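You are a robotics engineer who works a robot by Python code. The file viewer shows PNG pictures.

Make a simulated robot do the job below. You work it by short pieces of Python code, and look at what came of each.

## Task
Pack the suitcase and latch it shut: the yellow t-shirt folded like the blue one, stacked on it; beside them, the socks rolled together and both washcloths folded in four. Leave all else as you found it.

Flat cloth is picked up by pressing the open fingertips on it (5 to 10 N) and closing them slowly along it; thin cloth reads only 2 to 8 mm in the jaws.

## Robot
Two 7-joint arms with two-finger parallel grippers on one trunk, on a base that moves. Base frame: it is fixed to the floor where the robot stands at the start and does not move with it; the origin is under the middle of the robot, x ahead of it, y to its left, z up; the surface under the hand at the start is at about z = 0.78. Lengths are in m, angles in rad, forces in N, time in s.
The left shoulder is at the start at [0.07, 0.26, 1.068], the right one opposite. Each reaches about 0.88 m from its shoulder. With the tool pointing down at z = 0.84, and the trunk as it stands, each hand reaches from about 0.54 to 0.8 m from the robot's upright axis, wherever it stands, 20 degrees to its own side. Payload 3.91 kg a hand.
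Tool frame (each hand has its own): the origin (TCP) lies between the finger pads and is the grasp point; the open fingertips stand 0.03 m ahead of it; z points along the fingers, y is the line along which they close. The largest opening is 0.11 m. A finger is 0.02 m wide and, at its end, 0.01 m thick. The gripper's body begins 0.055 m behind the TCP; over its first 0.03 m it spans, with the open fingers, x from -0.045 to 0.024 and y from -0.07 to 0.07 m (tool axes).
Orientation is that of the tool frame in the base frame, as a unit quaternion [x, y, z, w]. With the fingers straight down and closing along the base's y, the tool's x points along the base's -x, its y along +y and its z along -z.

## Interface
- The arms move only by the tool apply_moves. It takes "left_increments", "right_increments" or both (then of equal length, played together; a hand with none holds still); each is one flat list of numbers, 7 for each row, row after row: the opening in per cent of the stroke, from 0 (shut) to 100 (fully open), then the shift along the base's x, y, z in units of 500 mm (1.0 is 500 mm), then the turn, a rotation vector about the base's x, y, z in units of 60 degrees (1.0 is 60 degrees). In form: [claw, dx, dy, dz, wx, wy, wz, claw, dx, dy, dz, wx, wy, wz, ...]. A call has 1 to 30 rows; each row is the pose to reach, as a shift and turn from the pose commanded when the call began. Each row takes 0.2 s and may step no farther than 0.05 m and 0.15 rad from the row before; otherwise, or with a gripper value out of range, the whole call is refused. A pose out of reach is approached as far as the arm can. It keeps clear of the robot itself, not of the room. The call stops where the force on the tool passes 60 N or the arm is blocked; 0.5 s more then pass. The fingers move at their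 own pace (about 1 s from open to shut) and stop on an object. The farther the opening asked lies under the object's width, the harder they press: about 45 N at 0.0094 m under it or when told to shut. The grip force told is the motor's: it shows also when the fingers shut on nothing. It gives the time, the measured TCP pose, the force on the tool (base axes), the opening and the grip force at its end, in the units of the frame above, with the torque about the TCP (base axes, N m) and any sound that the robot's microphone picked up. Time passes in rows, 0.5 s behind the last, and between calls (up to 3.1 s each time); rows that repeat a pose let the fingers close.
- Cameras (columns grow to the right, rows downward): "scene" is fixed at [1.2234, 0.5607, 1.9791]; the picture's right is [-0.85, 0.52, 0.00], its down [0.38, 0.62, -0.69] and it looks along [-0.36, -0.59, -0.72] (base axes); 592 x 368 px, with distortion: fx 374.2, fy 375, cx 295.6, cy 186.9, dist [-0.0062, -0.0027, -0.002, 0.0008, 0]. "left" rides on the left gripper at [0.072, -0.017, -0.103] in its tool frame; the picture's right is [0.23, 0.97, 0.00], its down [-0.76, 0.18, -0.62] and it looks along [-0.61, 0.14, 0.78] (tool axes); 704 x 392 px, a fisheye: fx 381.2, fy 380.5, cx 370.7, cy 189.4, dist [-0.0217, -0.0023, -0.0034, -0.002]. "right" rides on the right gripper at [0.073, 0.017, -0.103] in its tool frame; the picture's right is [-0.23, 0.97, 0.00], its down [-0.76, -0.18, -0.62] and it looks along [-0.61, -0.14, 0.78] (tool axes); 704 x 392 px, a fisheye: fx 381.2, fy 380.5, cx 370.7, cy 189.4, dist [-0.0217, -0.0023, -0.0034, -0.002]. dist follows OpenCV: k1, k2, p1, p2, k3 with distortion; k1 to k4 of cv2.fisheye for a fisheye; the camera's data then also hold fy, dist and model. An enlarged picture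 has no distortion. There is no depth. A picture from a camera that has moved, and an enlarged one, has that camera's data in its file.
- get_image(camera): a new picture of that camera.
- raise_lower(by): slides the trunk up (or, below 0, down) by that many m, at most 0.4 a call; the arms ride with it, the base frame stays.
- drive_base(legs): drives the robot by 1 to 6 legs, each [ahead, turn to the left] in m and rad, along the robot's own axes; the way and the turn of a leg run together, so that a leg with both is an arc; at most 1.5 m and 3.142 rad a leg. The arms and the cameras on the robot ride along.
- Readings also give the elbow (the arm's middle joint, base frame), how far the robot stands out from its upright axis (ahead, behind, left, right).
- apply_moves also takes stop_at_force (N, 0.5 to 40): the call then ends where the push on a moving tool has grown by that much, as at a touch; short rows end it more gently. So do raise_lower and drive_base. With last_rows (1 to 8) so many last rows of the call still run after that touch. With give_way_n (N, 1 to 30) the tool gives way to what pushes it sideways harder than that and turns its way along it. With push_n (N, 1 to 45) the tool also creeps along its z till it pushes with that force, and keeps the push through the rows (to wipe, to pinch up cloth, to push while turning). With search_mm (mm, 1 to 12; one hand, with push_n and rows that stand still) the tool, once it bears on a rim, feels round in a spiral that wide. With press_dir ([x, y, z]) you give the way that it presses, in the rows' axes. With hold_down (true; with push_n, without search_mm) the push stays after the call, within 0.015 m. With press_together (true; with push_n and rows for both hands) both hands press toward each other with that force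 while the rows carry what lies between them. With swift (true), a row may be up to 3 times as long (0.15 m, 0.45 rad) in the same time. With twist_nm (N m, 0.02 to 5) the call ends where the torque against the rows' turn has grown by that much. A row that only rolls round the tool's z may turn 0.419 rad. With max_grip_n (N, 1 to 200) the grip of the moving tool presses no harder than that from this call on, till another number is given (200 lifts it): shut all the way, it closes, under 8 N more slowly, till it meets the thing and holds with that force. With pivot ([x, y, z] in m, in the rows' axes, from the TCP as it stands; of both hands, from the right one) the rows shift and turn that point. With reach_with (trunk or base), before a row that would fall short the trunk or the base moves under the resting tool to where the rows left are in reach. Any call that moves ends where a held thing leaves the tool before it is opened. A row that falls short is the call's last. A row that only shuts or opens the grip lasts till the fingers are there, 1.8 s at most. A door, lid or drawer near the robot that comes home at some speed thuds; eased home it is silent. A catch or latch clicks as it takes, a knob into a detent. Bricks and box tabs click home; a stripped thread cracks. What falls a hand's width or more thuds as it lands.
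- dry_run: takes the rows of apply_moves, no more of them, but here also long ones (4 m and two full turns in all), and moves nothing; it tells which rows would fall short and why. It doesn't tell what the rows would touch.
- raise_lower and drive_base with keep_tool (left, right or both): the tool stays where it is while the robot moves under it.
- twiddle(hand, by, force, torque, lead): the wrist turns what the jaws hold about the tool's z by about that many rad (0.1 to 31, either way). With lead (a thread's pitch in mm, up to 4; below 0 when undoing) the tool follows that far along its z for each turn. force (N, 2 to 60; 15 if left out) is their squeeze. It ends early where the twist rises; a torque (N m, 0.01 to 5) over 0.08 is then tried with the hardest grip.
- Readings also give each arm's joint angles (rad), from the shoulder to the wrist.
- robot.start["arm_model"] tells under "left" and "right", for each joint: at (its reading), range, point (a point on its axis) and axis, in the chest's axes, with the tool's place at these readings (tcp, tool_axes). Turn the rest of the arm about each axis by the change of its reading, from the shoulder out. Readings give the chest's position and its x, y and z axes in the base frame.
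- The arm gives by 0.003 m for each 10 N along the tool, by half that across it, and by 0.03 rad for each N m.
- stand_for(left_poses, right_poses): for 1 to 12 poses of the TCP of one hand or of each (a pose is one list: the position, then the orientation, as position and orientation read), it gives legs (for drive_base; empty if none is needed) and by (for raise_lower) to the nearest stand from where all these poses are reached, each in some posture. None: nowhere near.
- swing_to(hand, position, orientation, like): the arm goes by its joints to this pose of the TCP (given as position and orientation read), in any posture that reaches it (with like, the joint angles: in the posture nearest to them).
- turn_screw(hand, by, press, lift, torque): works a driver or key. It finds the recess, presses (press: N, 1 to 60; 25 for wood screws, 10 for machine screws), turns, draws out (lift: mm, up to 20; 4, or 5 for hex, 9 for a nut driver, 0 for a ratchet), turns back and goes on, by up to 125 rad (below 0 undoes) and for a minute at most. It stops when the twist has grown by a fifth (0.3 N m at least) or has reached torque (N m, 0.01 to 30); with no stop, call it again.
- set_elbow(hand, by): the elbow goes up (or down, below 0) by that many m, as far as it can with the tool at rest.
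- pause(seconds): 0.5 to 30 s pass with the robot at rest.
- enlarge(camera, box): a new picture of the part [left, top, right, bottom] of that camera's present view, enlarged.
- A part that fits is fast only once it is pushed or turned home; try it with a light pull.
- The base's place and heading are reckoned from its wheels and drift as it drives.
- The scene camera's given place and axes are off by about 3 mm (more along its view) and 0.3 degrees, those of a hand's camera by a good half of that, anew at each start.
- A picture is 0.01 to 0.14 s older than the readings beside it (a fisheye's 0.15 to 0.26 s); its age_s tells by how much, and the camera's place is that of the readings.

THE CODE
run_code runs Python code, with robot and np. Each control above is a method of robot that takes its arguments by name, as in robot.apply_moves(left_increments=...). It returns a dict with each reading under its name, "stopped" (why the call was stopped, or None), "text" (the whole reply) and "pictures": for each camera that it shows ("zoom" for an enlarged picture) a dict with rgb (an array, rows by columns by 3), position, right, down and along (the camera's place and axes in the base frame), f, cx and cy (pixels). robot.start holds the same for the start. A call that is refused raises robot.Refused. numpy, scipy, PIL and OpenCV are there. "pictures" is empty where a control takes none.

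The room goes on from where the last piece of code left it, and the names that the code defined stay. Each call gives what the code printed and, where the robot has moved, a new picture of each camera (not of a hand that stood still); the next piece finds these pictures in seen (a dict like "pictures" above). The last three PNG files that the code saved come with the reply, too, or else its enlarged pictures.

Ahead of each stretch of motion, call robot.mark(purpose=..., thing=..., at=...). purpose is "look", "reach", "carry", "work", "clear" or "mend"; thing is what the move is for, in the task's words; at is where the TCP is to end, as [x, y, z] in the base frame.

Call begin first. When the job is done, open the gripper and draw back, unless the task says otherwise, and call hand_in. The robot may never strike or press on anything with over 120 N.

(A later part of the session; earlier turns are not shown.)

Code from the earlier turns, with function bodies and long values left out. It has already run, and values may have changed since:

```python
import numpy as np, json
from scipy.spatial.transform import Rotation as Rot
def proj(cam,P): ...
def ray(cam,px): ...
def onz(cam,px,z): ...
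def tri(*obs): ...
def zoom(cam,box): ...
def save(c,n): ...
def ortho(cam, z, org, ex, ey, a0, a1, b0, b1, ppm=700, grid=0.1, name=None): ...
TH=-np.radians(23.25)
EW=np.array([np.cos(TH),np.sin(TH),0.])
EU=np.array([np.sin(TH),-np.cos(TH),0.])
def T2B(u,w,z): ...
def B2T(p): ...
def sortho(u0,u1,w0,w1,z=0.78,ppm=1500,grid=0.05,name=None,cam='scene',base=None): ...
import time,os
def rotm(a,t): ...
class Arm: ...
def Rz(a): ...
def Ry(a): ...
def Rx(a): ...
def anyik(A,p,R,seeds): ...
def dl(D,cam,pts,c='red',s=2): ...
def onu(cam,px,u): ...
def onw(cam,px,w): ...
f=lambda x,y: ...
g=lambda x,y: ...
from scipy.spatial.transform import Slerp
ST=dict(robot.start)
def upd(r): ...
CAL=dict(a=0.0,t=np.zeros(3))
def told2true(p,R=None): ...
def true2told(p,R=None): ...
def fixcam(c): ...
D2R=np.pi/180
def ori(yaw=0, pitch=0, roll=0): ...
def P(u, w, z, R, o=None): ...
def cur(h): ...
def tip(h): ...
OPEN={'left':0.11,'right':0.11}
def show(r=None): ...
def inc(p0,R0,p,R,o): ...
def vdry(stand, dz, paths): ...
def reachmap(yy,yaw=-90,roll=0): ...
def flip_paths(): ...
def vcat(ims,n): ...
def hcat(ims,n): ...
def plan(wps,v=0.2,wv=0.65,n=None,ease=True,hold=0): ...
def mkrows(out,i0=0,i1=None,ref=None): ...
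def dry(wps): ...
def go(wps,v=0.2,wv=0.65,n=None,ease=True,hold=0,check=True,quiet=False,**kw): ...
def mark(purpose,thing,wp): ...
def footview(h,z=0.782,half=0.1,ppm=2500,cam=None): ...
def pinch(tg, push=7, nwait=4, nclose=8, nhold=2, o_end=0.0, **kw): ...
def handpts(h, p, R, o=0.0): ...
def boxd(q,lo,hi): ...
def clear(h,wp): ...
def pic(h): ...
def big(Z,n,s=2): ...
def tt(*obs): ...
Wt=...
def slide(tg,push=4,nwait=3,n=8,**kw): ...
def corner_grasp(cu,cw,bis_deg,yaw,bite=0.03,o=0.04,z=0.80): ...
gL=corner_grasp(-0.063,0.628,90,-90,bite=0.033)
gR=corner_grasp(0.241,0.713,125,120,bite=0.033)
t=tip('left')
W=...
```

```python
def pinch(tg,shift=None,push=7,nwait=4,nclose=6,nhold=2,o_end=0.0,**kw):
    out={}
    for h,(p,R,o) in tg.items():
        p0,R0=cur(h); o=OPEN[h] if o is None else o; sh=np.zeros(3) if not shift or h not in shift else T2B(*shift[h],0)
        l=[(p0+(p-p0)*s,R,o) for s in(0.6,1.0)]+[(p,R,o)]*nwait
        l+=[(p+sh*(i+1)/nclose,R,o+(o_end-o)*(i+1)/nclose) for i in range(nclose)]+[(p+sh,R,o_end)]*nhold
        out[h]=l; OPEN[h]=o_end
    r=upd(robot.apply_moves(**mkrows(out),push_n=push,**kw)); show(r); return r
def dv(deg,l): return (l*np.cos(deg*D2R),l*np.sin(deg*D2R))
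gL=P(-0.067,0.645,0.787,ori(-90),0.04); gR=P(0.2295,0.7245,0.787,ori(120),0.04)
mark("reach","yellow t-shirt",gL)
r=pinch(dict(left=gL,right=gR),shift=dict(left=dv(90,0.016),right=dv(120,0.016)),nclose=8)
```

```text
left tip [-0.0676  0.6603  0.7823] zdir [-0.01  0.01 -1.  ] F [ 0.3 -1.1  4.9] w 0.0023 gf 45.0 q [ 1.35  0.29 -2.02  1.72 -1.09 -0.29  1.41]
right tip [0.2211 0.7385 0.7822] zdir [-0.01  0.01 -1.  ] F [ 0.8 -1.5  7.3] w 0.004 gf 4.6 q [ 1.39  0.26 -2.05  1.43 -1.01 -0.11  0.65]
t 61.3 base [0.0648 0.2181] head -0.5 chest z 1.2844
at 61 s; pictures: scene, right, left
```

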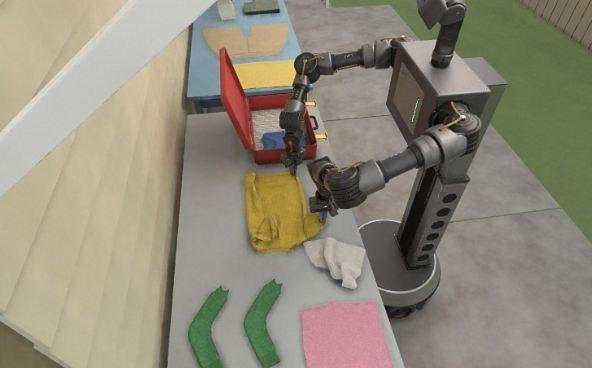

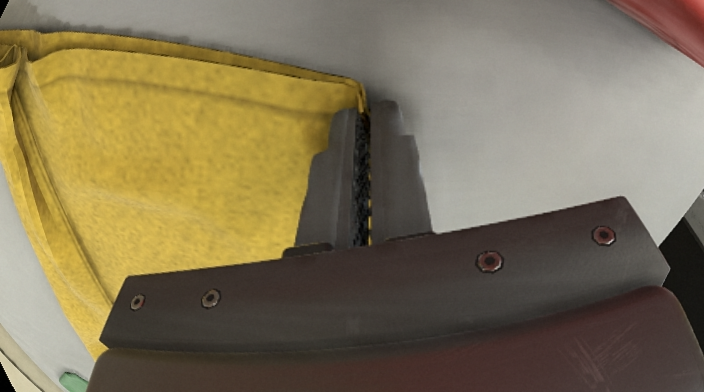

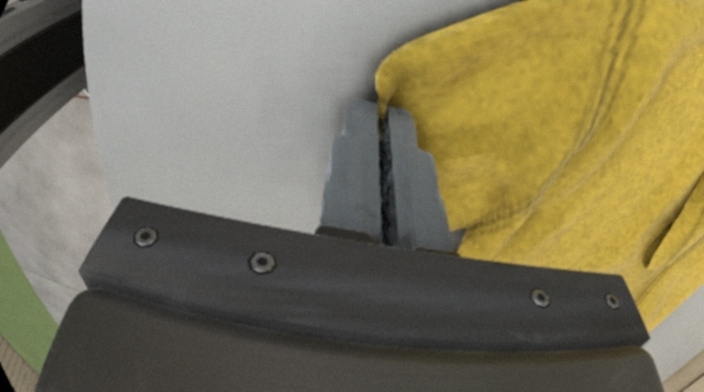

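```python
Ls=[(0.675,0.82,0),(0.72,0.85,2),(0.783,0.863,6),(0.85,0.85,12),(0.893,0.812,16)]
Rs=[(0.745,0.80,118),(0.76,0.813,110),(0.783,0.818,100),(0.805,0.812,90),(0.822,0.795,82)]
W=dict(left=[P(-0.069,w,z,ori(-90,p)) for w,z,p in Ls],right=[P(0.222,w,z,ori(y)) for w,z,y in Rs])
print(clear('right',W['right'][-1]))
mark("work","yellow t-shirt",W['left'][-1])
r=go(W,v=0.09)
Z=sortho(-0.3,0.4,0.5,1.1,name='a.png')
```

```text
{'finger': (0.071, 0.105, 0.014), 'body': (0.051, 0.055, 0.099), 'cam': (0.051, 0.104, 0.137), 'wrist': (0.102, 0.085, 0.184)}
rows 18
left tip [-0.0694  0.8942  0.8095] zdir [ 0.    0.27 -0.96] F [ 0.3 -0.3  0. ] w 0.0023 gf 45.2 q [ 1.39  0.12 -2.03  0.97 -0.9  -0.1   0.92]
right tip [0.2217 0.8221 0.7915] zdir [-0.   -0.01 -1.  ] F [-0.2 -0.1  0.3] w 0.0026 gf 45.0 q [ 1.34  0.14 -1.94  0.93 -1.12  0.06  0.98]
t 65.4 base [0.0648 0.2182] head -0.5 chest z 1.286
at 66 s; pictures: scene, right, left, a.png
```

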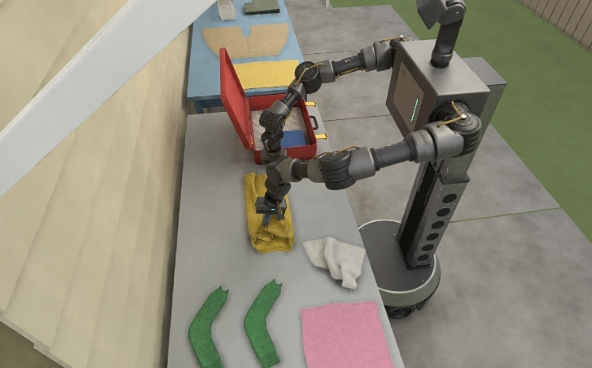

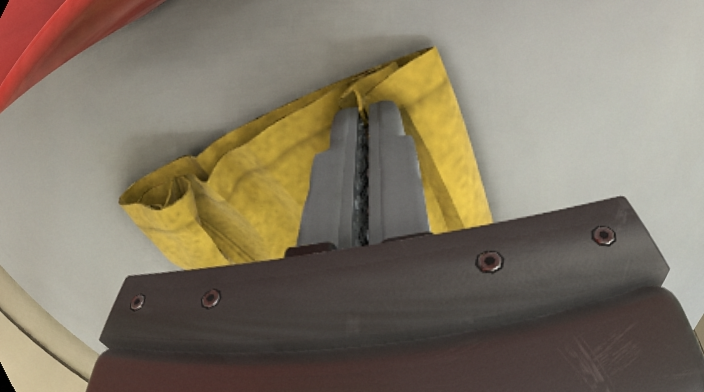

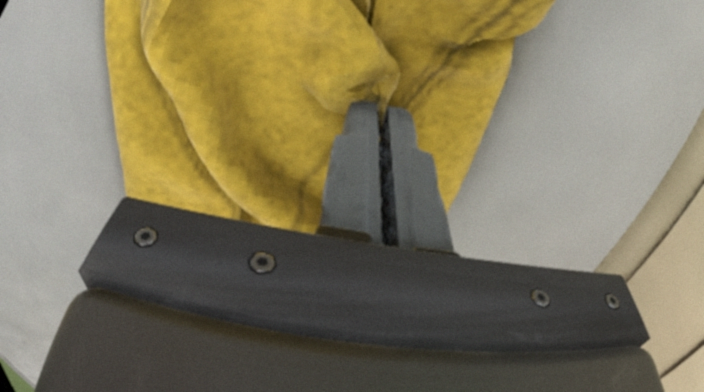

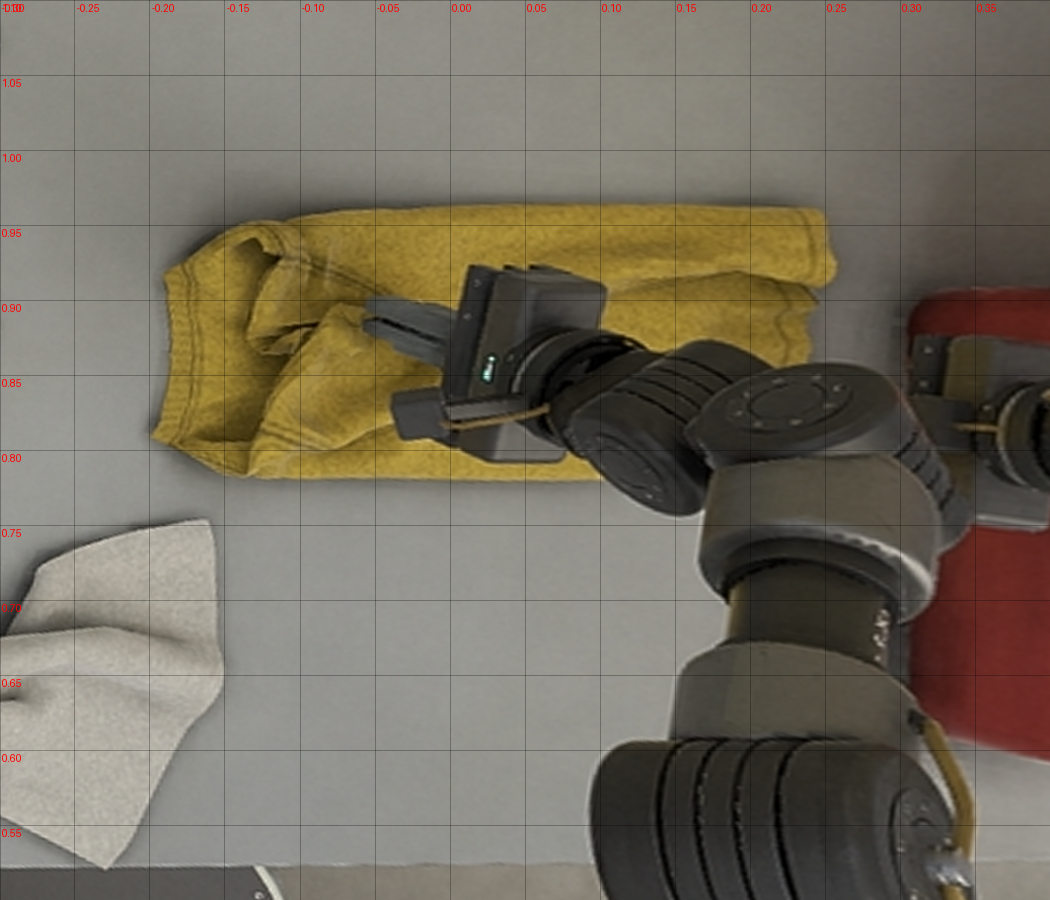

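```python
def t1paths(pl=10,pr=20):
    L=[P(-0.07,0.90,0.88,ori(-110,pl)),P(-0.165,0.935,0.84,ori(-180,pl)),P(-0.165,0.935,0.782,ori(-180,pl)),P(-0.10,0.94,0.87,ori(-180,pl)),P(0.02,0.94,0.90,ori(-180,pl)),P(0.21,0.94,0.81,ori(-180,pl,15)),P(0.03,0.945,0.87,ori(-180,pl)),P(0.03,0.945,0.782,ori(-180,pl)),P(0.06,0.94,1.05,ori(-180,pl))]
    R=[P(0.20,0.80,0.88,ori(70,pr)),P(-0.17,0.80,0.84,ori(0,pr)),P(-0.17,0.80,0.782,ori(0,pr)),P(-0.10,0.80,0.87,ori(0,pr)),P(0.02,0.80,0.90,ori(0,pr)),P(0.21,0.80,0.81,ori(0,pr,15)),P(0.03,0.80,0.87,ori(0,pr)),P(0.03,0.80,0.782,ori(0,pr)),P(0.06,0.80,1.05,ori(0,pr))]
    return dict(left=L,right=R)
import re
def brief(t): return re.sub(r'; (another|with reach|the trunk|no other)[^)]*','',t)
for stand in [(0.065,0.38,0),(0.065,0.44,0),(0.065,0.48,0),(0.065,0.44,-15),(0.0,0.42,-15),(0.0,0.45,-25)]:
    for dz in (0.22,0.32):
        print(stand,dz,brief(vdry(stand,dz,t1paths(0,10))['text']),'\n')
```

```text
(0.065, 0.38, 0) 0.22 left hand would fall short: row 6, 8 (row 6: the arm would meet the other arm; short by 0.092 m and 0.14 rad)
right hand would fall short: row 2, 3, 4, 5, 6, 7, 8, 9 (row 2: joint 2, 5 at its end (1 is at the shoulder); short by 0.084 m and 0.279 rad) 

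(0.065, 0.38, 0) 0.32 left hand would fall short: row 6, 7 (row 6: the arm would meet the other arm; short by 0.143 m and 0.192 rad)
right hand would fall short: row 2, 3, 4, 5, 6, 7, 9 (row 2: the arm would meet the robot's body; short by 0.104 m and 0.349 rad) 

(0.065, 0.44, 0) 0.22 left hand would fall short: row 6 (row 6: the arm would meet the other arm; short by 0.018 m and 0.017 rad)
right hand would fall short: row 2, 3, 4, 5, 6, 7, 8, 9 (row 2: joint 5, 7 at its end (1 is at the shoulder); short by 0.186 m and 0.611 rad) 

(0.065, 0.44, 0) 0.32 left hand would fall short: row 6 (row 6: the arm would meet the other arm; short by 0.051 m and 0.07 rad)
right hand would fall short: row 2, 3, 4, 5, 6, 7, 8, 9 (row 2: the arm would meet the robot's body; short by 0.111 m and 0.367 rad) 

(0.065, 0.48, 0) 0.22 right hand would fall short: row 2, 3, 4, 5, 6, 7, 8, 9 (row 2: joint 5, 7 at its end (1 is at the shoulder); short by 0.275 m and 0.908 rad) 

(0.065, 0.48, 0) 0.32 left hand would fall short: row 6 (row 6: the arm would meet the other arm; short by 0.01 m and 0.017 rad)
right hand would fall short: row 2, 3, 4, 5, 6, 7, 8, 9 (row 2: the arm would meet the robot's body; short by 0.124 m and 0.419 rad) 

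(0.065, 0.44, -15) 0.22 right hand would fall short: row 2, 3, 4, 5, 6, 7, 8, 9 (row 2: joint 2, 5 at its end (1 is at the shoulder); short by 0.191 m and 0.628 rad) 

(0.065, 0.44, -15) 0.32 right hand would fall short: row 2, 3, 4, 5, 6, 7, 8, 9 (row 2: the arm would meet the robot's body; short by 0.195 m and 0.646 rad) 

(0.0, 0.42, -15) 0.22 right hand would fall short: row 2, 3, 4, 5, 6, 7, 8, 9 (row 2: joint 2, 5 at its end (1 is at the shoulder); short by 0.12 m and 0.401 rad) 

(0.0, 0.42, -15) 0.32 right hand would fall short: row 2, 3, 4, 5, 6, 9 (row 2: the arm would meet the robot's body; short by 0.129 m and 0.419 rad) 

(0.0, 0.45, -25) 0.22 right hand would fall short: row 2, 3, 4, 5, 6, 7, 8, 9 (row 2: joint 2, 5 at its end (1 is at the shoulder); short by 0.178 m and 0.576 rad) 

(0.0, 0.45, -25) 0.32 right hand would fall short: row 2, 3, 4, 5, 9 (row 2: the arm would meet the robot's body; short by 0.184 m and 0.593 rad)
at 66 s; pictures: scene
```

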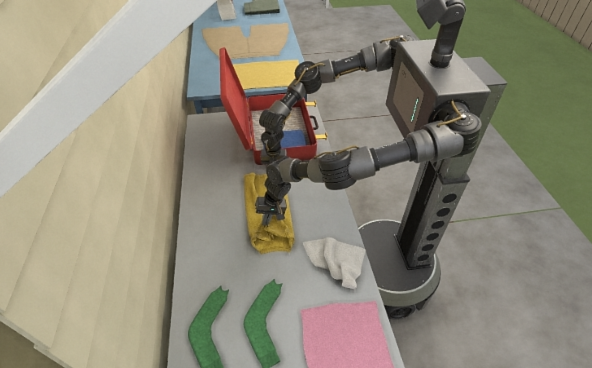

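```python
def t1paths(yl=-180,yr=0,pl=0,pr=15,rl=35,rr=0):
    L=[P(-0.07,0.90,0.88,ori(-110,10)),P(-0.165,0.935,0.84,ori(yl,pl)),P(-0.165,0.935,0.782,ori(yl,pl)),P(-0.10,0.94,0.87,ori(yl,pl,5)),P(0.02,0.94,0.90,ori(yl,pl,rl/2)),P(0.21,0.94,0.81,ori(yl,pl,rl)),P(0.03,0.945,0.87,ori(yl,pl)),P(0.03,0.945,0.782,ori(yl,pl)),P(0.06,0.94,1.05,ori(yl,pl))]
    R=[P(0.15,0.80,0.88,ori(70,pr)),P(-0.17,0.80,0.84,ori(yr,pr)),P(-0.17,0.80,0.782,ori(yr,pr)),P(-0.10,0.80,0.87,ori(yr,pr)),P(0.02,0.80,0.90,ori(yr,pr)),P(0.21,0.80,0.81,ori(yr,pr,rr)),P(0.03,0.80,0.87,ori(yr,pr)),P(0.03,0.80,0.782,ori(yr,pr)),P(0.06,0.80,1.05,ori(yr,pr))]
    return dict(left=L,right=R)
t0=time.time()
for u0 in(-0.08,-0.16,-0.24):
  for w0 in(0.36,0.42):
    for hd in(-10,-22,-35):
        t=brief(vdry((u0,w0,hd),0.28,t1paths(yr=10))['text']).replace('\n',' | ').replace(' (1 is at the shoulder)','').replace('hand would fall short','')
        print(u0,w0,hd,t)
print(time.time()-t0)
```

```text
-0.08 0.36 -10 left : row 6, 7, 8 (row 6: the arm would meet the robot's body; short by 0.041 m and 0.052 rad; the last pose is in reach with the trunk moved by -0.05 m) | right : row 2, 3, 9 (row 2: the arm would meet the robot's body; short by 0.014 m and 0.035 rad)
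-0.08 0.36 -22 right : row 2, 3, 4 (row 2: the arm would meet the robot's body; short by 0.088 m and 0.279 rad)
-0.08 0.36 -35 right : row 2, 3, 4, 5 (row 2: the arm would meet the robot's body; short by 0.175 m and 0.576 rad)
-0.08 0.42 -10 right : row 2, 3, 4, 5, 6, 7, 9 (row 2: the arm would meet the robot's body; short by 0.019 m and 0.07 rad)
-0.08 0.42 -22 right : row 2, 3, 4, 9 (row 2: the arm would meet the robot's body; short by 0.084 m and 0.262 rad; the last pose is in reach with the trunk moved by -0.05 m)
-0.08 0.42 -35 right : row 2, 3, 4, 5 (row 2: the arm would meet the robot's body; short by 0.152 m and 0.506 rad)
-0.16 0.36 -10 left : row 6, 7, 8, 9 (row 6: joint 2, 3 at its end; short by 0.122 m and 0.192 rad; no clear posture reaches the last pose from here; it does with the base 0.1 m ahead and 0.0 to the left and the trunk moved by -0.15)
-0.16 0.36 -22 left : row 6, 7, 8 (row 6: joint 3 at its end; short by 0.032 m and 0.052 rad) | right : row 2, 3 (row 2: the arm would meet the robot's body; short by 0.009 m and 0.035 rad)
-0.16 0.36 -35 right : row 2, 3, 4 (row 2: the arm would meet the robot's body; short by 0.094 m and 0.297 rad)
-0.16 0.42 -10 left : row 6, 7, 8, 9 (row 6: joint 2 at its end; short by 0.081 m and 0.122 rad; no clear posture reaches the last pose from here; it does with the base 0.1 m ahead and 0.0 to the left) | right : row 4, 5, 9 (row 4: joint 5, 7 at its end; short by 0.035 m and 0.0 rad)
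-0.16 0.42 -22 right : row 2, 3 (row 2: the arm would meet the robot's body; short by 0.003 m and 0.017 rad)
-0.16 0.42 -35 right : row 2, 3, 4 (row 2: the arm would meet the robot's body; short by 0.07 m and 0.227 rad)
-0.24 0.36 -10 left : row 5, 6, 7, 8, 9 (row 5: joint 2 at its end; short by 0.048 m and 0.105 rad; no clear posture reaches the last pose from here)
-0.24 0.36 -22 left : row 6, 7, 8, 9 (row 6: joint 2, 3 at its end; short by 0.113 m and 0.175 rad)
-0.24 0.36 -35 left : row 6, 7, 8 (row 6: joint 3 at its end; short by 0.032 m and 0.052 rad) | right : row 2, 3 (row 2: the arm would meet the robot's body; short by 0.015 m and 0.052 rad)
-0.24 0.42 -10 left : row 6, 7, 8, 9 (row 6: joint 2 at its end; short by 0.187 m and 0.297 rad; no clear posture reaches the last pose from here)
-0.24 0.42 -22 left : row 6, 7, 8, 9 (row 6: the arm would meet the robot's body; short by 0.077 m and 0.122 rad; no clear posture reaches the last pose from here; it does with the base 0.1 m ahead and 0.0 to the left)
-0.24 0.42 -35 every row is in reach
11.378566980361938
at 66 s; pictures: scene
```

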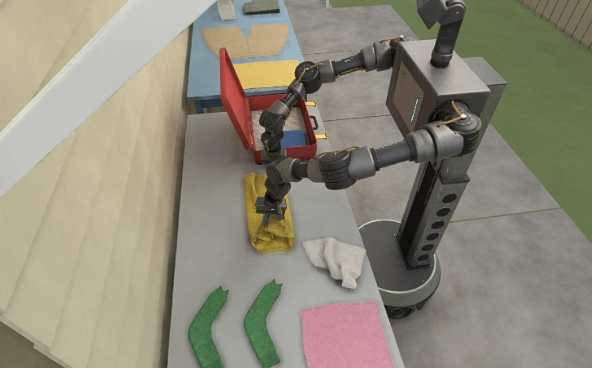

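```python
W=dict(left=[P(-0.075,0.90,0.808,ori(-90,16),0.018),P(-0.085,0.93,0.815,ori(-90,22),0.028),P(-0.10,0.92,0.87,ori(-100,20),0.04),P(-0.12,0.84,0.94,ori(-125,5),0.05)],
       right=[P(0.222,0.829,0.792,ori(82),0.018),P(0.225,0.86,0.797,ori(82,8),0.028),P(0.22,0.85,0.86,ori(72,10),0.04),P(0.17,0.74,0.94,ori(45,12),0.05)])
print([clear('right',w) for w in W['right'][:3]])
mark("clear","yellow t-shirt",W['left'][-1])
r=go(W,v=0.13)
Z=sortho(-0.3,0.4,0.5,1.1,name='a.png')
```

```text
[{'finger': (0.07, 0.093, 0.011), 'body': (0.05, 0.052, 0.096), 'cam': (0.048, 0.097, 0.134), 'wrist': (0.099, 0.079, 0.181)}, {'finger': (0.066, 0.076, 0.012), 'body': (0.052, 0.047, 0.09), 'cam': (0.045, 0.084, 0.131), 'wrist': (0.101, 0.074, 0.177)}, {'finger': (0.066, 0.073, 0.073), 'body': (0.096, 0.056, 0.15), 'cam': (0.103, 0.123, 0.189), 'wrist': (0.161, 0.104, 0.237)}]
rows 13
left tip [-0.1195  0.8402  0.9395] zdir [ 0.    0.09 -1.  ] F [0.3 0.1 0.1] w 0.0502 gf 0.1 q [ 1.74  0.28 -2.15  1.38 -1.04  0.18  0.52]
right tip [0.1704 0.7403 0.9404] zdir [ 0.    0.21 -0.98] F [-0.   0.5  0.1] w 0.0495 gf 0.0 q [ 1.66  0.24 -1.9   1.83 -1.25 -0.21  2.36]
t 68.9 base [0.0648 0.2182] head -0.5 chest z 1.2853
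at 69 s; pictures: scene, right, left, a.png
```

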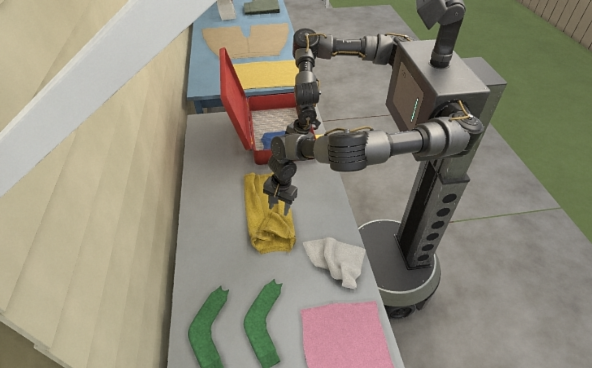

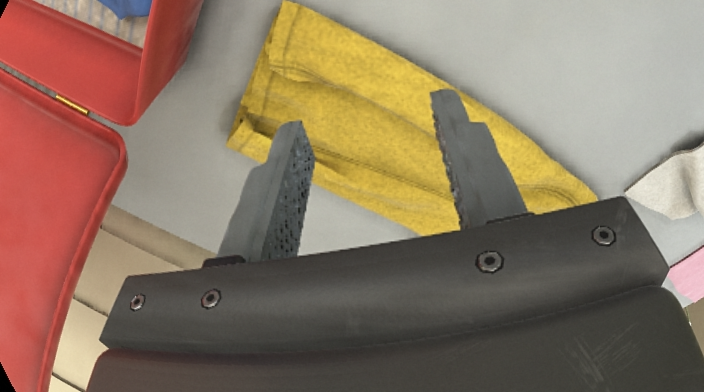

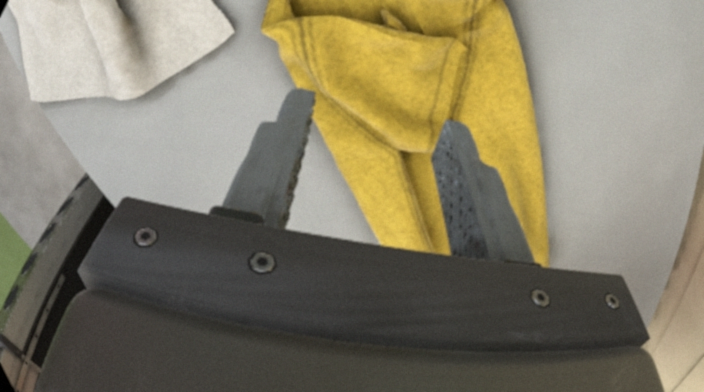

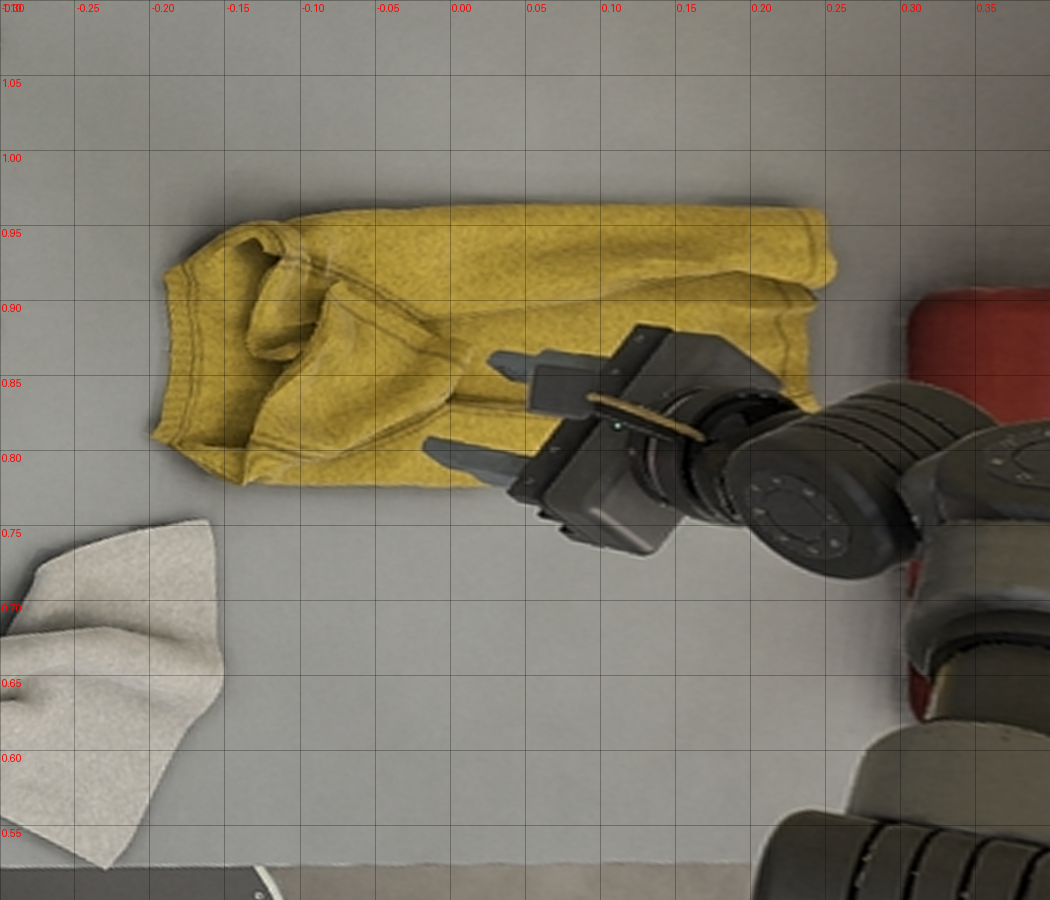

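```python
def bb(t): return brief(t).replace('\n',' | ').replace(' (1 is at the shoulder)','').replace('hand would fall short','')
def t5A(pl,pr,yr=0):
    L=[P(0.05,0.93,0.92,ori(-160,pl)),P(0.222,0.937,0.84,ori(-180,pl)),P(0.222,0.937,0.782,ori(-180,pl)),P(0.16,0.937,0.87,ori(-180,pl)),P(0.03,0.937,0.90,ori(-180,pl))]
    R=[P(0.17,0.78,0.92,ori(20,pr)),P(0.222,0.80,0.84,ori(yr,pr)),P(0.222,0.80,0.782,ori(yr,pr)),P(0.16,0.80,0.87,ori(yr,pr)),P(0.03,0.80,0.90,ori(yr,pr))]
    return L,R
def t5B(pl,pr,yr=0):
    L=[P(0.03,0.937,0.90,ori(-180,pl)),P(-0.15,0.937,0.82,ori(-180,pl)),P(-0.18,0.93,0.782,ori(-180,pl)),P(-0.12,0.93,0.92,ori(-170,pl)),P(-0.07,0.89,1.05,ori(-135,pl))]
    R=[P(0.03,0.80,0.90,ori(yr,pr)),P(-0.15,0.80,0.82,ori(yr,pr)),P(-0.18,0.805,0.782,ori(yr,pr)),P(-0.10,0.805,0.92,ori(10,pr)),P(0.02,0.80,1.05,ori(45,pr))]
    return L,R
for u0,w0 in[(-0.02,0.40),(-0.02,0.45),(-0.1,0.42),(-0.1,0.47),(-0.2,0.47)]:
    for hd in(-20,-32,-45):
        L,R=t5A(10,25); print('A',u0,w0,hd,bb(vdry((u0,w0,hd),0.22,dict(left=L,right=R))['text']))
    for hd in(15,0,-15):
        L,R=t5B(0,10); print('B',u0,w0,hd,bb(vdry((u0,w0,hd),0.22,dict(left=L,right=R))['text']))
```

```text
A -0.02 0.4 -20 right : row 4, 5 (row 4: joint 5, 7 at its end; short by 0.019 m and 0.0 rad)
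A -0.02 0.4 -32 right : row 5 (row 5: joint 5, 7 at its end; short by 0.045 m and 0.0 rad; the last pose is in reach with the trunk moved by -0.05 m)
A -0.02 0.4 -45 right : row 5 (row 5: the arm would meet the robot's body; short by 0.053 m and 0.0 rad; no clear posture reaches the last pose from here; it does with the tool turned by [0.227, 0.087, 0.105] rad about the base axes)
B -0.02 0.4 15 left : row 1, 2, 5 (row 1: the arm would meet the other arm; short by 0.088 m and 0.279 rad; the last pose is in reach with the trunk moved by -0.35 m) | right : row 1, 2, 3, 4, 5 (row 1: joint 5, 7 at its end; short by 0.091 m and 0.593 rad)
B -0.02 0.4 0 right : row 1, 2, 3, 4, 5 (row 1: joint 5, 7 at its end; short by 0.063 m and 0.349 rad)
B -0.02 0.4 -15 right : row 1, 2, 3, 4, 5 (row 1: joint 5, 7 at its end; short by 0.059 m and 0.157 rad)
A -0.02 0.45 -20 right : row 1, 2, 4, 5 (row 1: joint 5, 7 at its end; short by 0.04 m and 0.07 rad)
A -0.02 0.45 -32 right : row 4, 5 (row 4: joint 5, 7 at its end; short by 0.007 m and 0.0 rad; the last pose is in reach with the trunk moved by 0.05 m)
A -0.02 0.45 -45 right : row 5 (row 5: joint 2, 5 at its end; short by 0.046 m and 0.0 rad; the last pose is in reach with the trunk moved by -0.5 m)
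B -0.02 0.45 15 left : row 1, 4, 5 (row 1: the arm would meet the other arm; short by 0.11 m and 0.349 rad; the last pose is in reach with the trunk moved by -0.25 m) | right : row 1, 2, 3, 4, 5 (row 1: joint 5, 7 at its end; short by 0.126 m and 0.646 rad; the last pose is in reach with the trunk moved by 0.1 m)
B -0.02 0.45 0 left : row 1 (row 1: the arm would meet the other arm; short by 0.01 m and 0.035 rad) | right : row 1, 2, 3, 4, 5 (row 1: joint 5, 7 at its end; short by 0.098 m and 0.419 rad; the last pose is in reach with the trunk moved by -0.2 m)
B -0.02 0.45 -15 right : row 1, 2, 3, 4, 5 (row 1: joint 5, 7 at its end; short by 0.097 m and 0.227 rad)
A -0.1 0.42 -20 left : row 2, 3, 4 (row 2: joint 2 at its end; short by 0.046 m and 0.087 rad) | right : row 5 (row 5: joint 5, 7 at its end; short by 0.113 m and 0.0 rad)
A -0.1 0.42 -32 right : row 5 (row 5: joint 5, 7 at its end; short by 0.033 m and 0.0 rad)
A -0.1 0.42 -45 every row is in reach
B -0.1 0.42 15 left : row 1, 2, 4, 5 (row 1: joint 2 at its end; short by 0.14 m and 0.367 rad; no clear posture reaches the last pose from here; it does with the base 0.1 m ahead and 0.0 to the left) | right : row 1, 2, 3, 4, 5 (row 1: joint 5, 7 at its end; short by 0.133 m and 0.611 rad; the last pose is in reach with the trunk moved by -0.2 m)
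B -0.1 0.42 0 left : row 1 (row 1: the arm would meet the other arm; short by 0.024 m and 0.07 rad; the last pose is in reach with the trunk moved by -0.2 m) | right : row 1, 2, 3, 4, 5 (row 1: joint 5, 7 at its end; short by 0.069 m and 0.349 rad)
B -0.1 0.42 -15 right : row 1, 2, 3, 4, 5 (row 1: joint 5, 7 at its end; short by 0.041 m and 0.14 rad)
A -0.1 0.47 -20 left : row 2, 3, 4 (row 2: joint 2 at its end; short by 0.04 m and 0.07 rad) | right : row 4, 5 (row 4: joint 5, 7 at its end; short by 0.022 m and 0.0 rad)
A -0.1 0.47 -32 right : row 5 (row 5: joint 5, 7 at its end; short by 0.1 m and 0.0 rad)
A -0.1 0.47 -45 every row is in reach
B -0.1 0.47 15 left : row 1, 2, 4, 5 (row 1: the arm would meet the other arm; short by 0.179 m and 0.454 rad; no clear posture reaches the last pose from here; it does with the base 0.1 m ahead and 0.0 to the left and the trunk moved by -0.3; it does with the tool turned by [-0.262, -0.035, 0.0] rad about the base axes) | right : row 1, 2, 3, 4, 5 (row 1: joint 5, 7 at its end; short by 0.168 m and 0.663 rad; the last pose is in reach with the trunk moved by -0.3 m)
B -0.1 0.47 0 left : row 1, 2, 5 (row 1: the arm would meet the other arm; short by 0.054 m and 0.157 rad; the last pose is in reach with the trunk moved by -0.2 m) | right : row 1, 2, 3, 4, 5 (row 1: joint 5, 7 at its end; short by 0.108 m and 0.436 rad; the last pose is in reach with the trunk moved by -0.15 m)
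B -0.1 0.47 -15 right : row 1, 2, 3, 4, 5 (row 1: joint 5, 7 at its end; short by 0.076 m and 0.209 rad)
A -0.2 0.47 -20 left : row 2, 3, 4, 5 (row 2: joint 2, 5 at its end; short by 0.143 m and 0.262 rad; no clear posture reaches the last pose from here; it does with the base 0.1 m ahead and 0.0 to the left; it does with the tool turned by [-0.384, -0.349, -0.07] rad about the base axes) | right : row 5 (row 5: joint 3, 7 at its end; short by 0.065 m and 0.0 rad)
A -0.2 0.47 -32 left : row 2, 3, 4, 5 (row 2: joint 2 at its end; short by 0.06 m and 0.105 rad) | right : row 5 (row 5: joint 5, 7 at its end; short by 0.013 m and 0.017 rad; the last pose is in reach with the trunk moved by 0.05 m)
A -0.2 0.47 -45 every row is in reach
B -0.2 0.47 15 left : row 1, 2, 3, 4, 5 (row 1: the arm would meet the other arm; short by 0.24 m and 0.524 rad; no clear posture reaches the last pose from here; it does with the tool turned by [-0.524, -0.052, 0.0] rad about the base axes) | right : row 1, 2, 3, 4, 5 (row 1: joint 5, 7 at its end; short by 0.209 m and 0.646 rad; the last pose is in reach with the trunk moved by -0.3 m)
B -0.2 0.47 0 left : row 1, 2, 5 (row 1: joint 2, 5 at its end; short by 0.098 m and 0.209 rad; no clear posture reaches the last pose from here; it does with the base 0.1 m ahead and 0.0 to the left) | right : row 1, 2, 3, 4, 5 (row 1: joint 5, 7 at its end; short by 0.114 m and 0.384 rad; the last pose is in reach with the trunk moved by -0.2 m)
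B -0.2 0.47 -15 right : row 1, 2, 3, 4, 5 (row 1: joint 5, 7 at its end; short by 0.044 m and 0.14 rad)
at 69 s; pictures: scene
```

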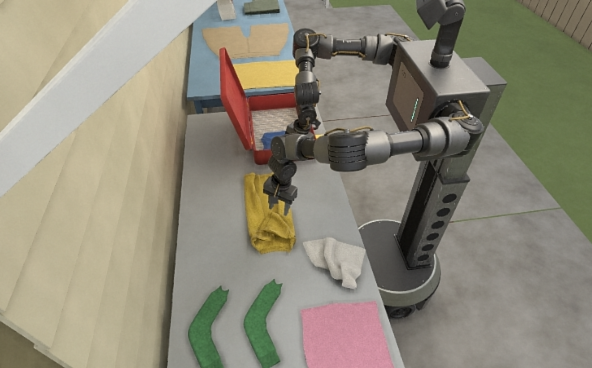

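```python
def t5(yr=8):
    L=[P(0.05,0.93,0.92,ori(-170,10)),P(0.222,0.937,0.84,ori(-180,15)),P(0.222,0.937,0.782,ori(-180,15)),P(0.16,0.937,0.87,ori(-180,12)),P(0.03,0.937,0.89,ori(-180,8)),
       P(-0.15,0.937,0.82,ori(-180,0)),P(-0.18,0.93,0.782,ori(-180,0)),P(-0.11,0.94,0.92,ori(-175,0)),P(-0.01,0.93,1.04,ori(-135,0))]
    R=[P(0.17,0.78,0.92,ori(20,20)),P(0.222,0.80,0.84,ori(0,25)),P(0.222,0.80,0.782,ori(0,25)),P(0.16,0.80,0.87,ori(0,20)),P(0.03,0.80,0.89,ori(yr,12)),
       P(-0.15,0.80,0.82,ori(yr,5)),P(-0.18,0.805,0.782,ori(yr,5)),P(-0.10,0.815,0.92,ori(15,5)),P(0.08,0.84,1.04,ori(45,5))]
    return dict(left=L,right=R)
for u0,w0 in[(-0.2,0.45),(-0.25,0.45),(-0.30,0.45),(-0.25,0.49),(-0.31,0.49)]:
    for hd in(-32,-39,-46):
      for dz in(0.22,0.28):
        print(u0,w0,hd,dz,bb(vdry((u0,w0,hd),dz,t5())['text'])[:330])
```

```text
-0.2 0.45 -32 0.22 left : row 2, 3, 4, 5, 6, 8, 9 (row 2: joint 2 at its end; short by 0.063 m and 0.07 rad) | right : row 6, 7, 8 (row 6: the arm would meet the other arm; short by 0.131 m and 0.087 rad)
-0.2 0.45 -32 0.28 left : row 2, 3, 4, 5, 6, 8, 9 (row 2: joint 2 at its end; short by 0.076 m and 0.087 rad) | right : row 6, 7, 8 (row 6: the arm would meet the other arm; short by 0.101 m and 0.07 rad)
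-0.2 0.45 -39 0.22 left : row 2, 3, 4 (row 2: joint 2 at its end; short by 0.017 m and 0.017 rad) | right : row 6, 7, 8 (row 6: the arm would meet the robot's body; short by 0.039 m and 0.017 rad)
-0.2 0.45 -39 0.28 left : row 2, 3, 4 (row 2: joint 2 at its end; short by 0.035 m and 0.035 rad) | right : row 6, 7, 8 (row 6: the arm would meet the robot's body; short by 0.047 m and 0.035 rad)
-0.2 0.45 -46 0.22 right : row 6, 7, 8, 9 (row 6: the arm would meet the robot's body; short by 0.082 m and 0.052 rad)
-0.2 0.45 -46 0.28 left : row 3 (row 3: the arm would meet the robot's body; short by 0.042 m and 0.0 rad) | right : row 6, 7, 8, 9 (row 6: the arm would meet the robot's body; short by 0.089 m and 0.052 rad)
-0.25 0.45 -32 0.22 left : row 2, 3, 4, 5 (row 2: joint 2 at its end; short by 0.115 m and 0.122 rad)
-0.25 0.45 -32 0.28 left : row 2, 3, 4, 5, 6, 8, 9 (row 2: joint 2 at its end; short by 0.126 m and 0.14 rad) | right : row 6 (row 6: the arm would meet the other arm; short by 0.069 m and 0.052 rad)
-0.25 0.45 -39 0.22 left : row 2, 3, 4 (row 2: joint 2 at its end; short by 0.068 m and 0.07 rad) | right : row 7, 8 (row 7: the arm would meet the robot's body; short by 0.04 m and 0.0 rad)
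-0.25 0.45 -39 0.28 left : row 2, 3, 4 (row 2: joint 2 at its end; short by 0.082 m and 0.087 rad) | right : row 7, 8 (row 7: the arm would meet the robot's body; short by 0.049 m and 0.0 rad)
-0.25 0.45 -46 0.22 left : row 2, 3, 4 (row 2: joint 2, 3 at its end; short by 0.02 m and 0.017 rad) | right : row 6, 7, 8 (row 6: the arm would meet the robot's body; short by 0.035 m and 0.017 rad)
-0.25 0.45 -46 0.28 left : row 2, 3, 4 (row 2: joint 2, 3 at its end; short by 0.04 m and 0.035 rad) | right : row 6, 7, 8 (row 6: the arm would meet the robot's body; short by 0.045 m and 0.035 rad)
-0.3 0.45 -32 0.22 left : row 2, 3, 4, 5 (row 2: joint 2 at its end; short by 0.165 m and 0.157 rad)
-0.3 0.45 -32 0.28 left : row 2, 3, 4, 5 (row 2: joint 2 at its end; short by 0.177 m and 0.175 rad)
-0.3 0.45 -39 0.22 left : row 2, 3, 4, 5 (row 2: joint 2 at its end; short by 0.118 m and 0.122 rad)
-0.3 0.45 -39 0.28 left : row 2, 3, 4, 5 (row 2: joint 2 at its end; short by 0.131 m and 0.14 rad)
-0.3 0.45 -46 0.22 left : row 2, 3, 4 (row 2: joint 2, 3 at its end; short by 0.069 m and 0.07 rad) | right : row 7, 8 (row 7: the arm would meet the robot's body; short by 0.037 m and 0.0 rad)
-0.3 0.45 -46 0.28 left : row 2, 3, 4 (row 2: joint 2, 3 at its end; short by 0.087 m and 0.087 rad) | right : row 7, 8 (row 7: the arm would meet the robot's body; short by 0.049 m and 0.0 rad)
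-0.25 0.49 -32 0.22 left : row 2, 3, 4 (row 2: joint 2 at its end; short by 0.111 m and 0.122 rad)
-0.25 0.49 -32 0.28 left : row 2, 3, 4, 5 (row 2: joint 2 at its end; short by 0.119 m and 0.122 rad)
-0.25 0.49 -39 0.22 left : row 2, 3, 4, 5, 6, 8, 9 (row 2: joint 2 at its end; short by 0.066 m and 0.07 rad) | right : row 6, 7, 8 (row 6: the arm would meet the other arm; short by 0.118 m and 0.087 rad)
-0.25 0.49 -39 0.28 left : row 2, 3, 4, 5, 6, 8, 9 (row 2: joint 2 at its end; short by 0.079 m and 0.087 rad) | right : row 6, 7 (row 6: the arm would meet the other arm; short by 0.08 m and 0.052 rad)
-0.25 0.49 -46 0.22 left : row 2, 3, 4 (row 2: joint 2 at its end; short by 0.021 m and 0.017 rad) | right : row 6, 7, 8 (row 6: the arm would meet the robot's body; short by 0.018 m and 0.017 rad)
-0.25 0.49 -46 0.28 left : row 2, 3, 4 (row 2: joint 2 at its end; short by 0.037 m and 0.035 rad) | right : row 6, 7, 8 (row 6: the arm would meet the robot's body; short by 0.024 m and 0.017 rad)
-0.31 0.49 -32 0.22 left : row 2, 3, 4, 5 (row 2: joint 2 at its end; short by 0.174 m and 0.175 rad)
-0.31 0.49 -32 0.28 left : row 2, 3, 4, 5 (row 2: joint 2 at its end; short by 0.183 m and 0.175 rad)
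-0.31 0.49 -39 0.22 left : row 2, 3, 4, 5, 6, 7, 8, 9 (row 2: joint 2 at its end; short by 0.126 m and 0.14 rad) | right : row 6 (row 6: the arm would meet the other arm; short by 0.066 m and 0.052 rad)
-0.31 0.49 -39 0.28 left : row 2, 3, 4, 5, 6, 7, 8, 9 (row 2: the arm would meet the robot's body; short by 0.113 m and 0.122 rad) | right : row 6 (row 6: the arm would meet the other arm; short by 0.038 m and 0.017 rad)
-0.31 0.49 -46 0.22 left : row 2, 3, 4 (row 2: joint 2 at its end; short by 0.08 m and 0.087 rad)
-0.31 0.49 -46 0.28 left : row 2, 3, 4 (row 2: joint 2 at its end; short by 0.094 m and 0.105 rad) | right : row 7 (row 7: the arm would meet the robot's body; short by 0.008 m and 0.0 rad)
at 69 s; pictures: scene
```

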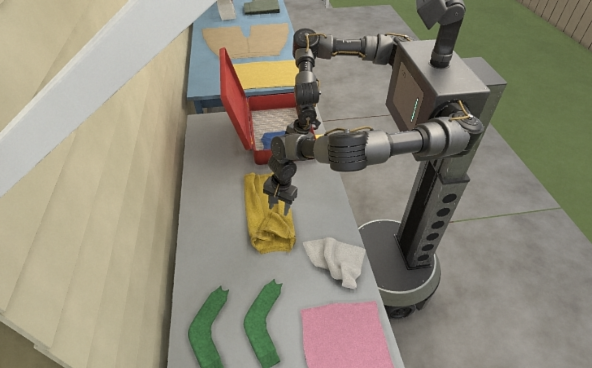

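```python
def lean(yaw,a):
    # tool turned by yaw, then leaned about its closing axis so that the wrist goes to the camera's side by a deg
    return ori(yaw)@Ry(-a*D2R)
print(B2T(lean(0,20)[:,2]),B2T(ori(0,20)[:,2]))
def t5A(ym):
    L=[P(0.05,0.93,0.92,ori(-170,10)),P(0.222,0.937,0.84,ori(-180,10)),P(0.222,0.937,0.782,ori(-180,10)),P(0.16,0.937,0.87,ori(-180,5)),P(0.03,0.937,0.89,ori(-180,0))]
    R=[P(0.17,0.78,0.92,ori(20,20)),P(0.222,0.80,0.84,ori(0,22)),P(0.222,0.80,0.782,ori(0,22)),P(0.16,0.80,0.87,lean(10,20)),P(0.03,0.80,0.89,lean(ym,15))]
    return dict(left=L,right=R)
def t5B(ym):
    L=[P(0.03,0.937,0.89,ori(-180,0)),P(-0.15,0.937,0.82,ori(-180,0)),P(-0.18,0.93,0.782,ori(-180,0)),P(-0.13,0.93,0.92,ori(-170,0)),P(-0.09,0.91,1.04,ori(-135,0))]
    R=[P(0.03,0.80,0.89,lean(ym,15)),P(-0.15,0.80,0.82,lean(ym,15)),P(-0.18,0.805,0.782,lean(ym,15)),P(-0.11,0.805,0.92,lean(ym+10,15)),P(0.0,0.82,1.04,lean(60,12))]
    return dict(left=L,right=R)
for u0,w0 in[(0.065,0.36),(0.065,0.40),(0.0,0.36),(0.0,0.40),(-0.07,0.38)]:
    for hd in(-12,-22,-32): print('A',u0,w0,hd,bb(vdry((u0,w0,hd),0.22,t5A(30))['text'])[:250])
    for hd in(22,12,2): print('B',u0,w0,hd,bb(vdry((u0,w0,hd),0.22,t5B(30))['text'])[:250])
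```

```text
[ 0.      0.342  -0.9397] [ 0.      0.342  -0.9397]
A 0.065 0.36 -12 right : row 1, 2 (row 1: joint 5, 7 at its end; short by 0.009 m and 0.017 rad)
A 0.065 0.36 -22 every row is in reach
A 0.065 0.36 -32 right : row 5 (row 5: the arm would meet the robot's body; short by 0.055 m and 0.157 rad; no clear posture reaches the last pose from here; it does with the tool turned by [0.262, -0.035, 0.052] rad about the base axes)
B 0.065 0.36 22 left : row 1, 2 (row 1: joint 2 at its end; short by 0.089 m and 0.314 rad) | right : row 1, 2, 3, 4 (row 1: joint 5, 7 at its end; short by 0.035 m and 0.192 rad)
B 0.065 0.36 12 right : row 1 (row 1: joint 5, 7 at its end; short by 0.008 m and 0.035 rad)
B 0.065 0.36 2 right : row 2, 3, 4 (row 2: the arm would meet the robot's body; short by 0.018 m and 0.0 rad)
A 0.065 0.4 -12 right : row 1, 2, 3, 4, 5 (row 1: joint 5, 7 at its end; short by 0.04 m and 0.07 rad)
A 0.065 0.4 -22 right : row 2 (row 2: joint 5, 7 at its end; short by 0.096 m and 0.349 rad)
A 0.065 0.4 -32 right : row 5 (row 5: joint 2 at its end; short by 0.045 m and 0.122 rad; no clear posture reaches the last pose from here; it does with the tool turned by [0.192, 0.157, 0.07] rad about the base axes)
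B 0.065 0.4 22 left : row 1, 2 (row 1: joint 2 at its end; short by 0.05 m and 0.175 rad; the last pose is in reach with the trunk moved by -0.15 m) | right : row 1, 2, 4, 5 (row 1: joint 5, 7 at its end; short by 0.061 m and 0.262 rad)
B 0.065 0.4 12 right : row 1, 2 (row 1: joint 5, 7 at its end; short by 0.039 m and 0.14 rad)
B 0.065 0.4 2 right : row 1, 2, 3, 4 (row 1: joint 5, 7 at its end; short by 0.009 m and 0.017 rad)
A 0.0 0.36 -12 left : row 2, 3, 4, 5 (row 2: joint 2 at its end; short by 0.03 m and 0.035 rad)
A 0.0 0.36 -22 every row is in reach
A 0.0 0.36 -32 every row is in reach
B 0.0 0.36 22 left : row 1, 2, 3, 4, 5 (row 1: joint 2 at its end; short by 0.14 m and 0.419 rad; no clear posture reaches the last pose from here; it does with the base 0.2 m ahead and 0.0 to the left) | right : row 1, 2, 4, 5 (row 1: joint 5, 7 at its end; short
B 0.0 0.36 12 left : row 1, 2 (row 1: joint 2 at its end; short by 0.06 m and 0.192 rad) | right : row 1, 2 (row 1: joint 5, 7 at its end; short by 0.008 m and 0.035 rad)
B 0.0 0.36 2 every row is in reach
A 0.0 0.4 -12 left : row 2, 3 (row 2: joint 2 at its end; short by 0.009 m and 0.0 rad) | right : row 1, 2 (row 1: joint 5, 7 at its end; short by 0.021 m and 0.052 rad)
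A 0.0 0.4 -22 every row is in reach
A 0.0 0.4 -32 every row is in reach
B 0.0 0.4 22 left : row 1, 2 (row 1: joint 2, 5 at its end; short by 0.107 m and 0.332 rad; no clear posture reaches the last pose from here; it does with the base 0.1 m ahead and 0.0 to the left and the trunk moved by -0.3) | right : row 1, 2, 3, 4, 5 (row 1: jo
B 0.0 0.4 12 left : row 1 (row 1: joint 2 at its end; short by 0.023 m and 0.07 rad) | right : row 1, 2, 4 (row 1: joint 5, 7 at its end; short by 0.039 m and 0.14 rad)
B 0.0 0.4 2 right : row 1 (row 1: joint 5, 7 at its end; short by 0.009 m and 0.017 rad)
A -0.07 0.38 -12 left : row 2, 3, 4 (row 2: joint 2 at its end; short by 0.089 m and 0.087 rad)
A -0.07 0.38 -22 left : row 2, 3, 4 (row 2: joint 2 at its end; short by 0.02 m and 0.017 rad)
A -0.07 0.38 -32 every row is in reach
B -0.07 0.38 22 left : row 1, 2, 3, 4, 5 (row 1: joint 2 at its end; short by 0.184 m and 0.489 rad; no clear posture reaches the last pose from here) | right : row 1, 2, 3, 4, 5 (row 1: joint 3, 7 at its end; short by 0.064 m and 0.192 rad; the last pose is in reac
B -0.07 0.38 12 left : row 1, 2 (row 1: joint 2 at its end; short by 0.11 m and 0.314 rad; no clear posture reaches the last pose from here; it does with the base 0.2 m ahead and 0.0 to the left) | right : row 1, 2 (row 1: joint 3, 7 at its end; short by 0.01 m and 
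B -0.07 0.38 2 left : row 1 (row 1: joint 2 at its end; short by 0.024 m and 0.07 rad)
at 69 s; pictures: scene
```

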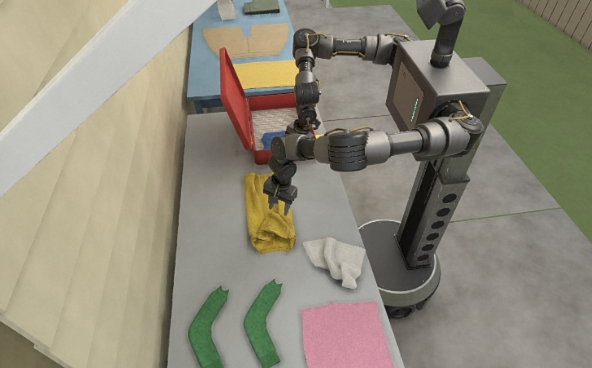

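```python
def base():
    x=ST['robot x, y, heading']; p=B2T(told2true([x[0],x[1],0])); return np.array([p[0],p[1],(x[2]+CAL['a']-TH)/D2R])
def legs_to(u,w,hd,rev=False):
    b=base(); du,dw=u-b[0],w-b[1]; d=np.hypot(du,dw); br=np.degrees(np.arctan2(-du,dw))
    if rev: br+=180; d=-d
    wrap=lambda a:(a+180)%360-180
    L=[[0,wrap(br-b[2])*D2R],[d,0],[0,wrap(hd-br)*D2R]]
    return [[float(a),float(c)] for a,c in L if abs(a)>0.003 or abs(c)>0.01]
gL=P(0.218,0.937,0.835,ori(-180,10),0.05); gR=P(0.22,0.80,0.835,ori(0,22),0.05)
mark("reach","yellow t-shirt",gL)
r=upd(robot.drive_base(legs=legs_to(0.0,0.37,-23))); show(r)
I1=ortho(pic('left'),0.785,[0,0],EU,EW,-0.25,0.45,0.65,1.1,ppm=1300,grid=0.05); I2=ortho(pic('right'),0.785,[0,0],EU,EW,-0.25,0.45,0.65,1.1,ppm=1300,grid=0.05)
vcat([I1,I2],'b.png')
Z=sortho(-0.25,0.45,0.65,1.1,ppm=1300,name='a.png')
```

```text
left tip [0.0695 1.0173 0.9394] zdir [ 0.04  0.08 -1.  ] F [ 0.1 -0.1 -0.2] w 0.0502 gf 0.0 q [ 1.74  0.29 -2.14  1.39 -1.04  0.18  0.51]
right tip [0.2984 0.8123 0.9401] zdir [ 0.08  0.19 -0.98] F [ 0.4  0.7 -0.2] w 0.0495 gf 0.0 q [ 1.65  0.24 -1.9   1.83 -1.25 -0.21  2.36]
t 73.9 base [0.004  0.3736] head -23.2 chest z 1.2853
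at 74 s; pictures: scene, right, left, b.png, a.png
```

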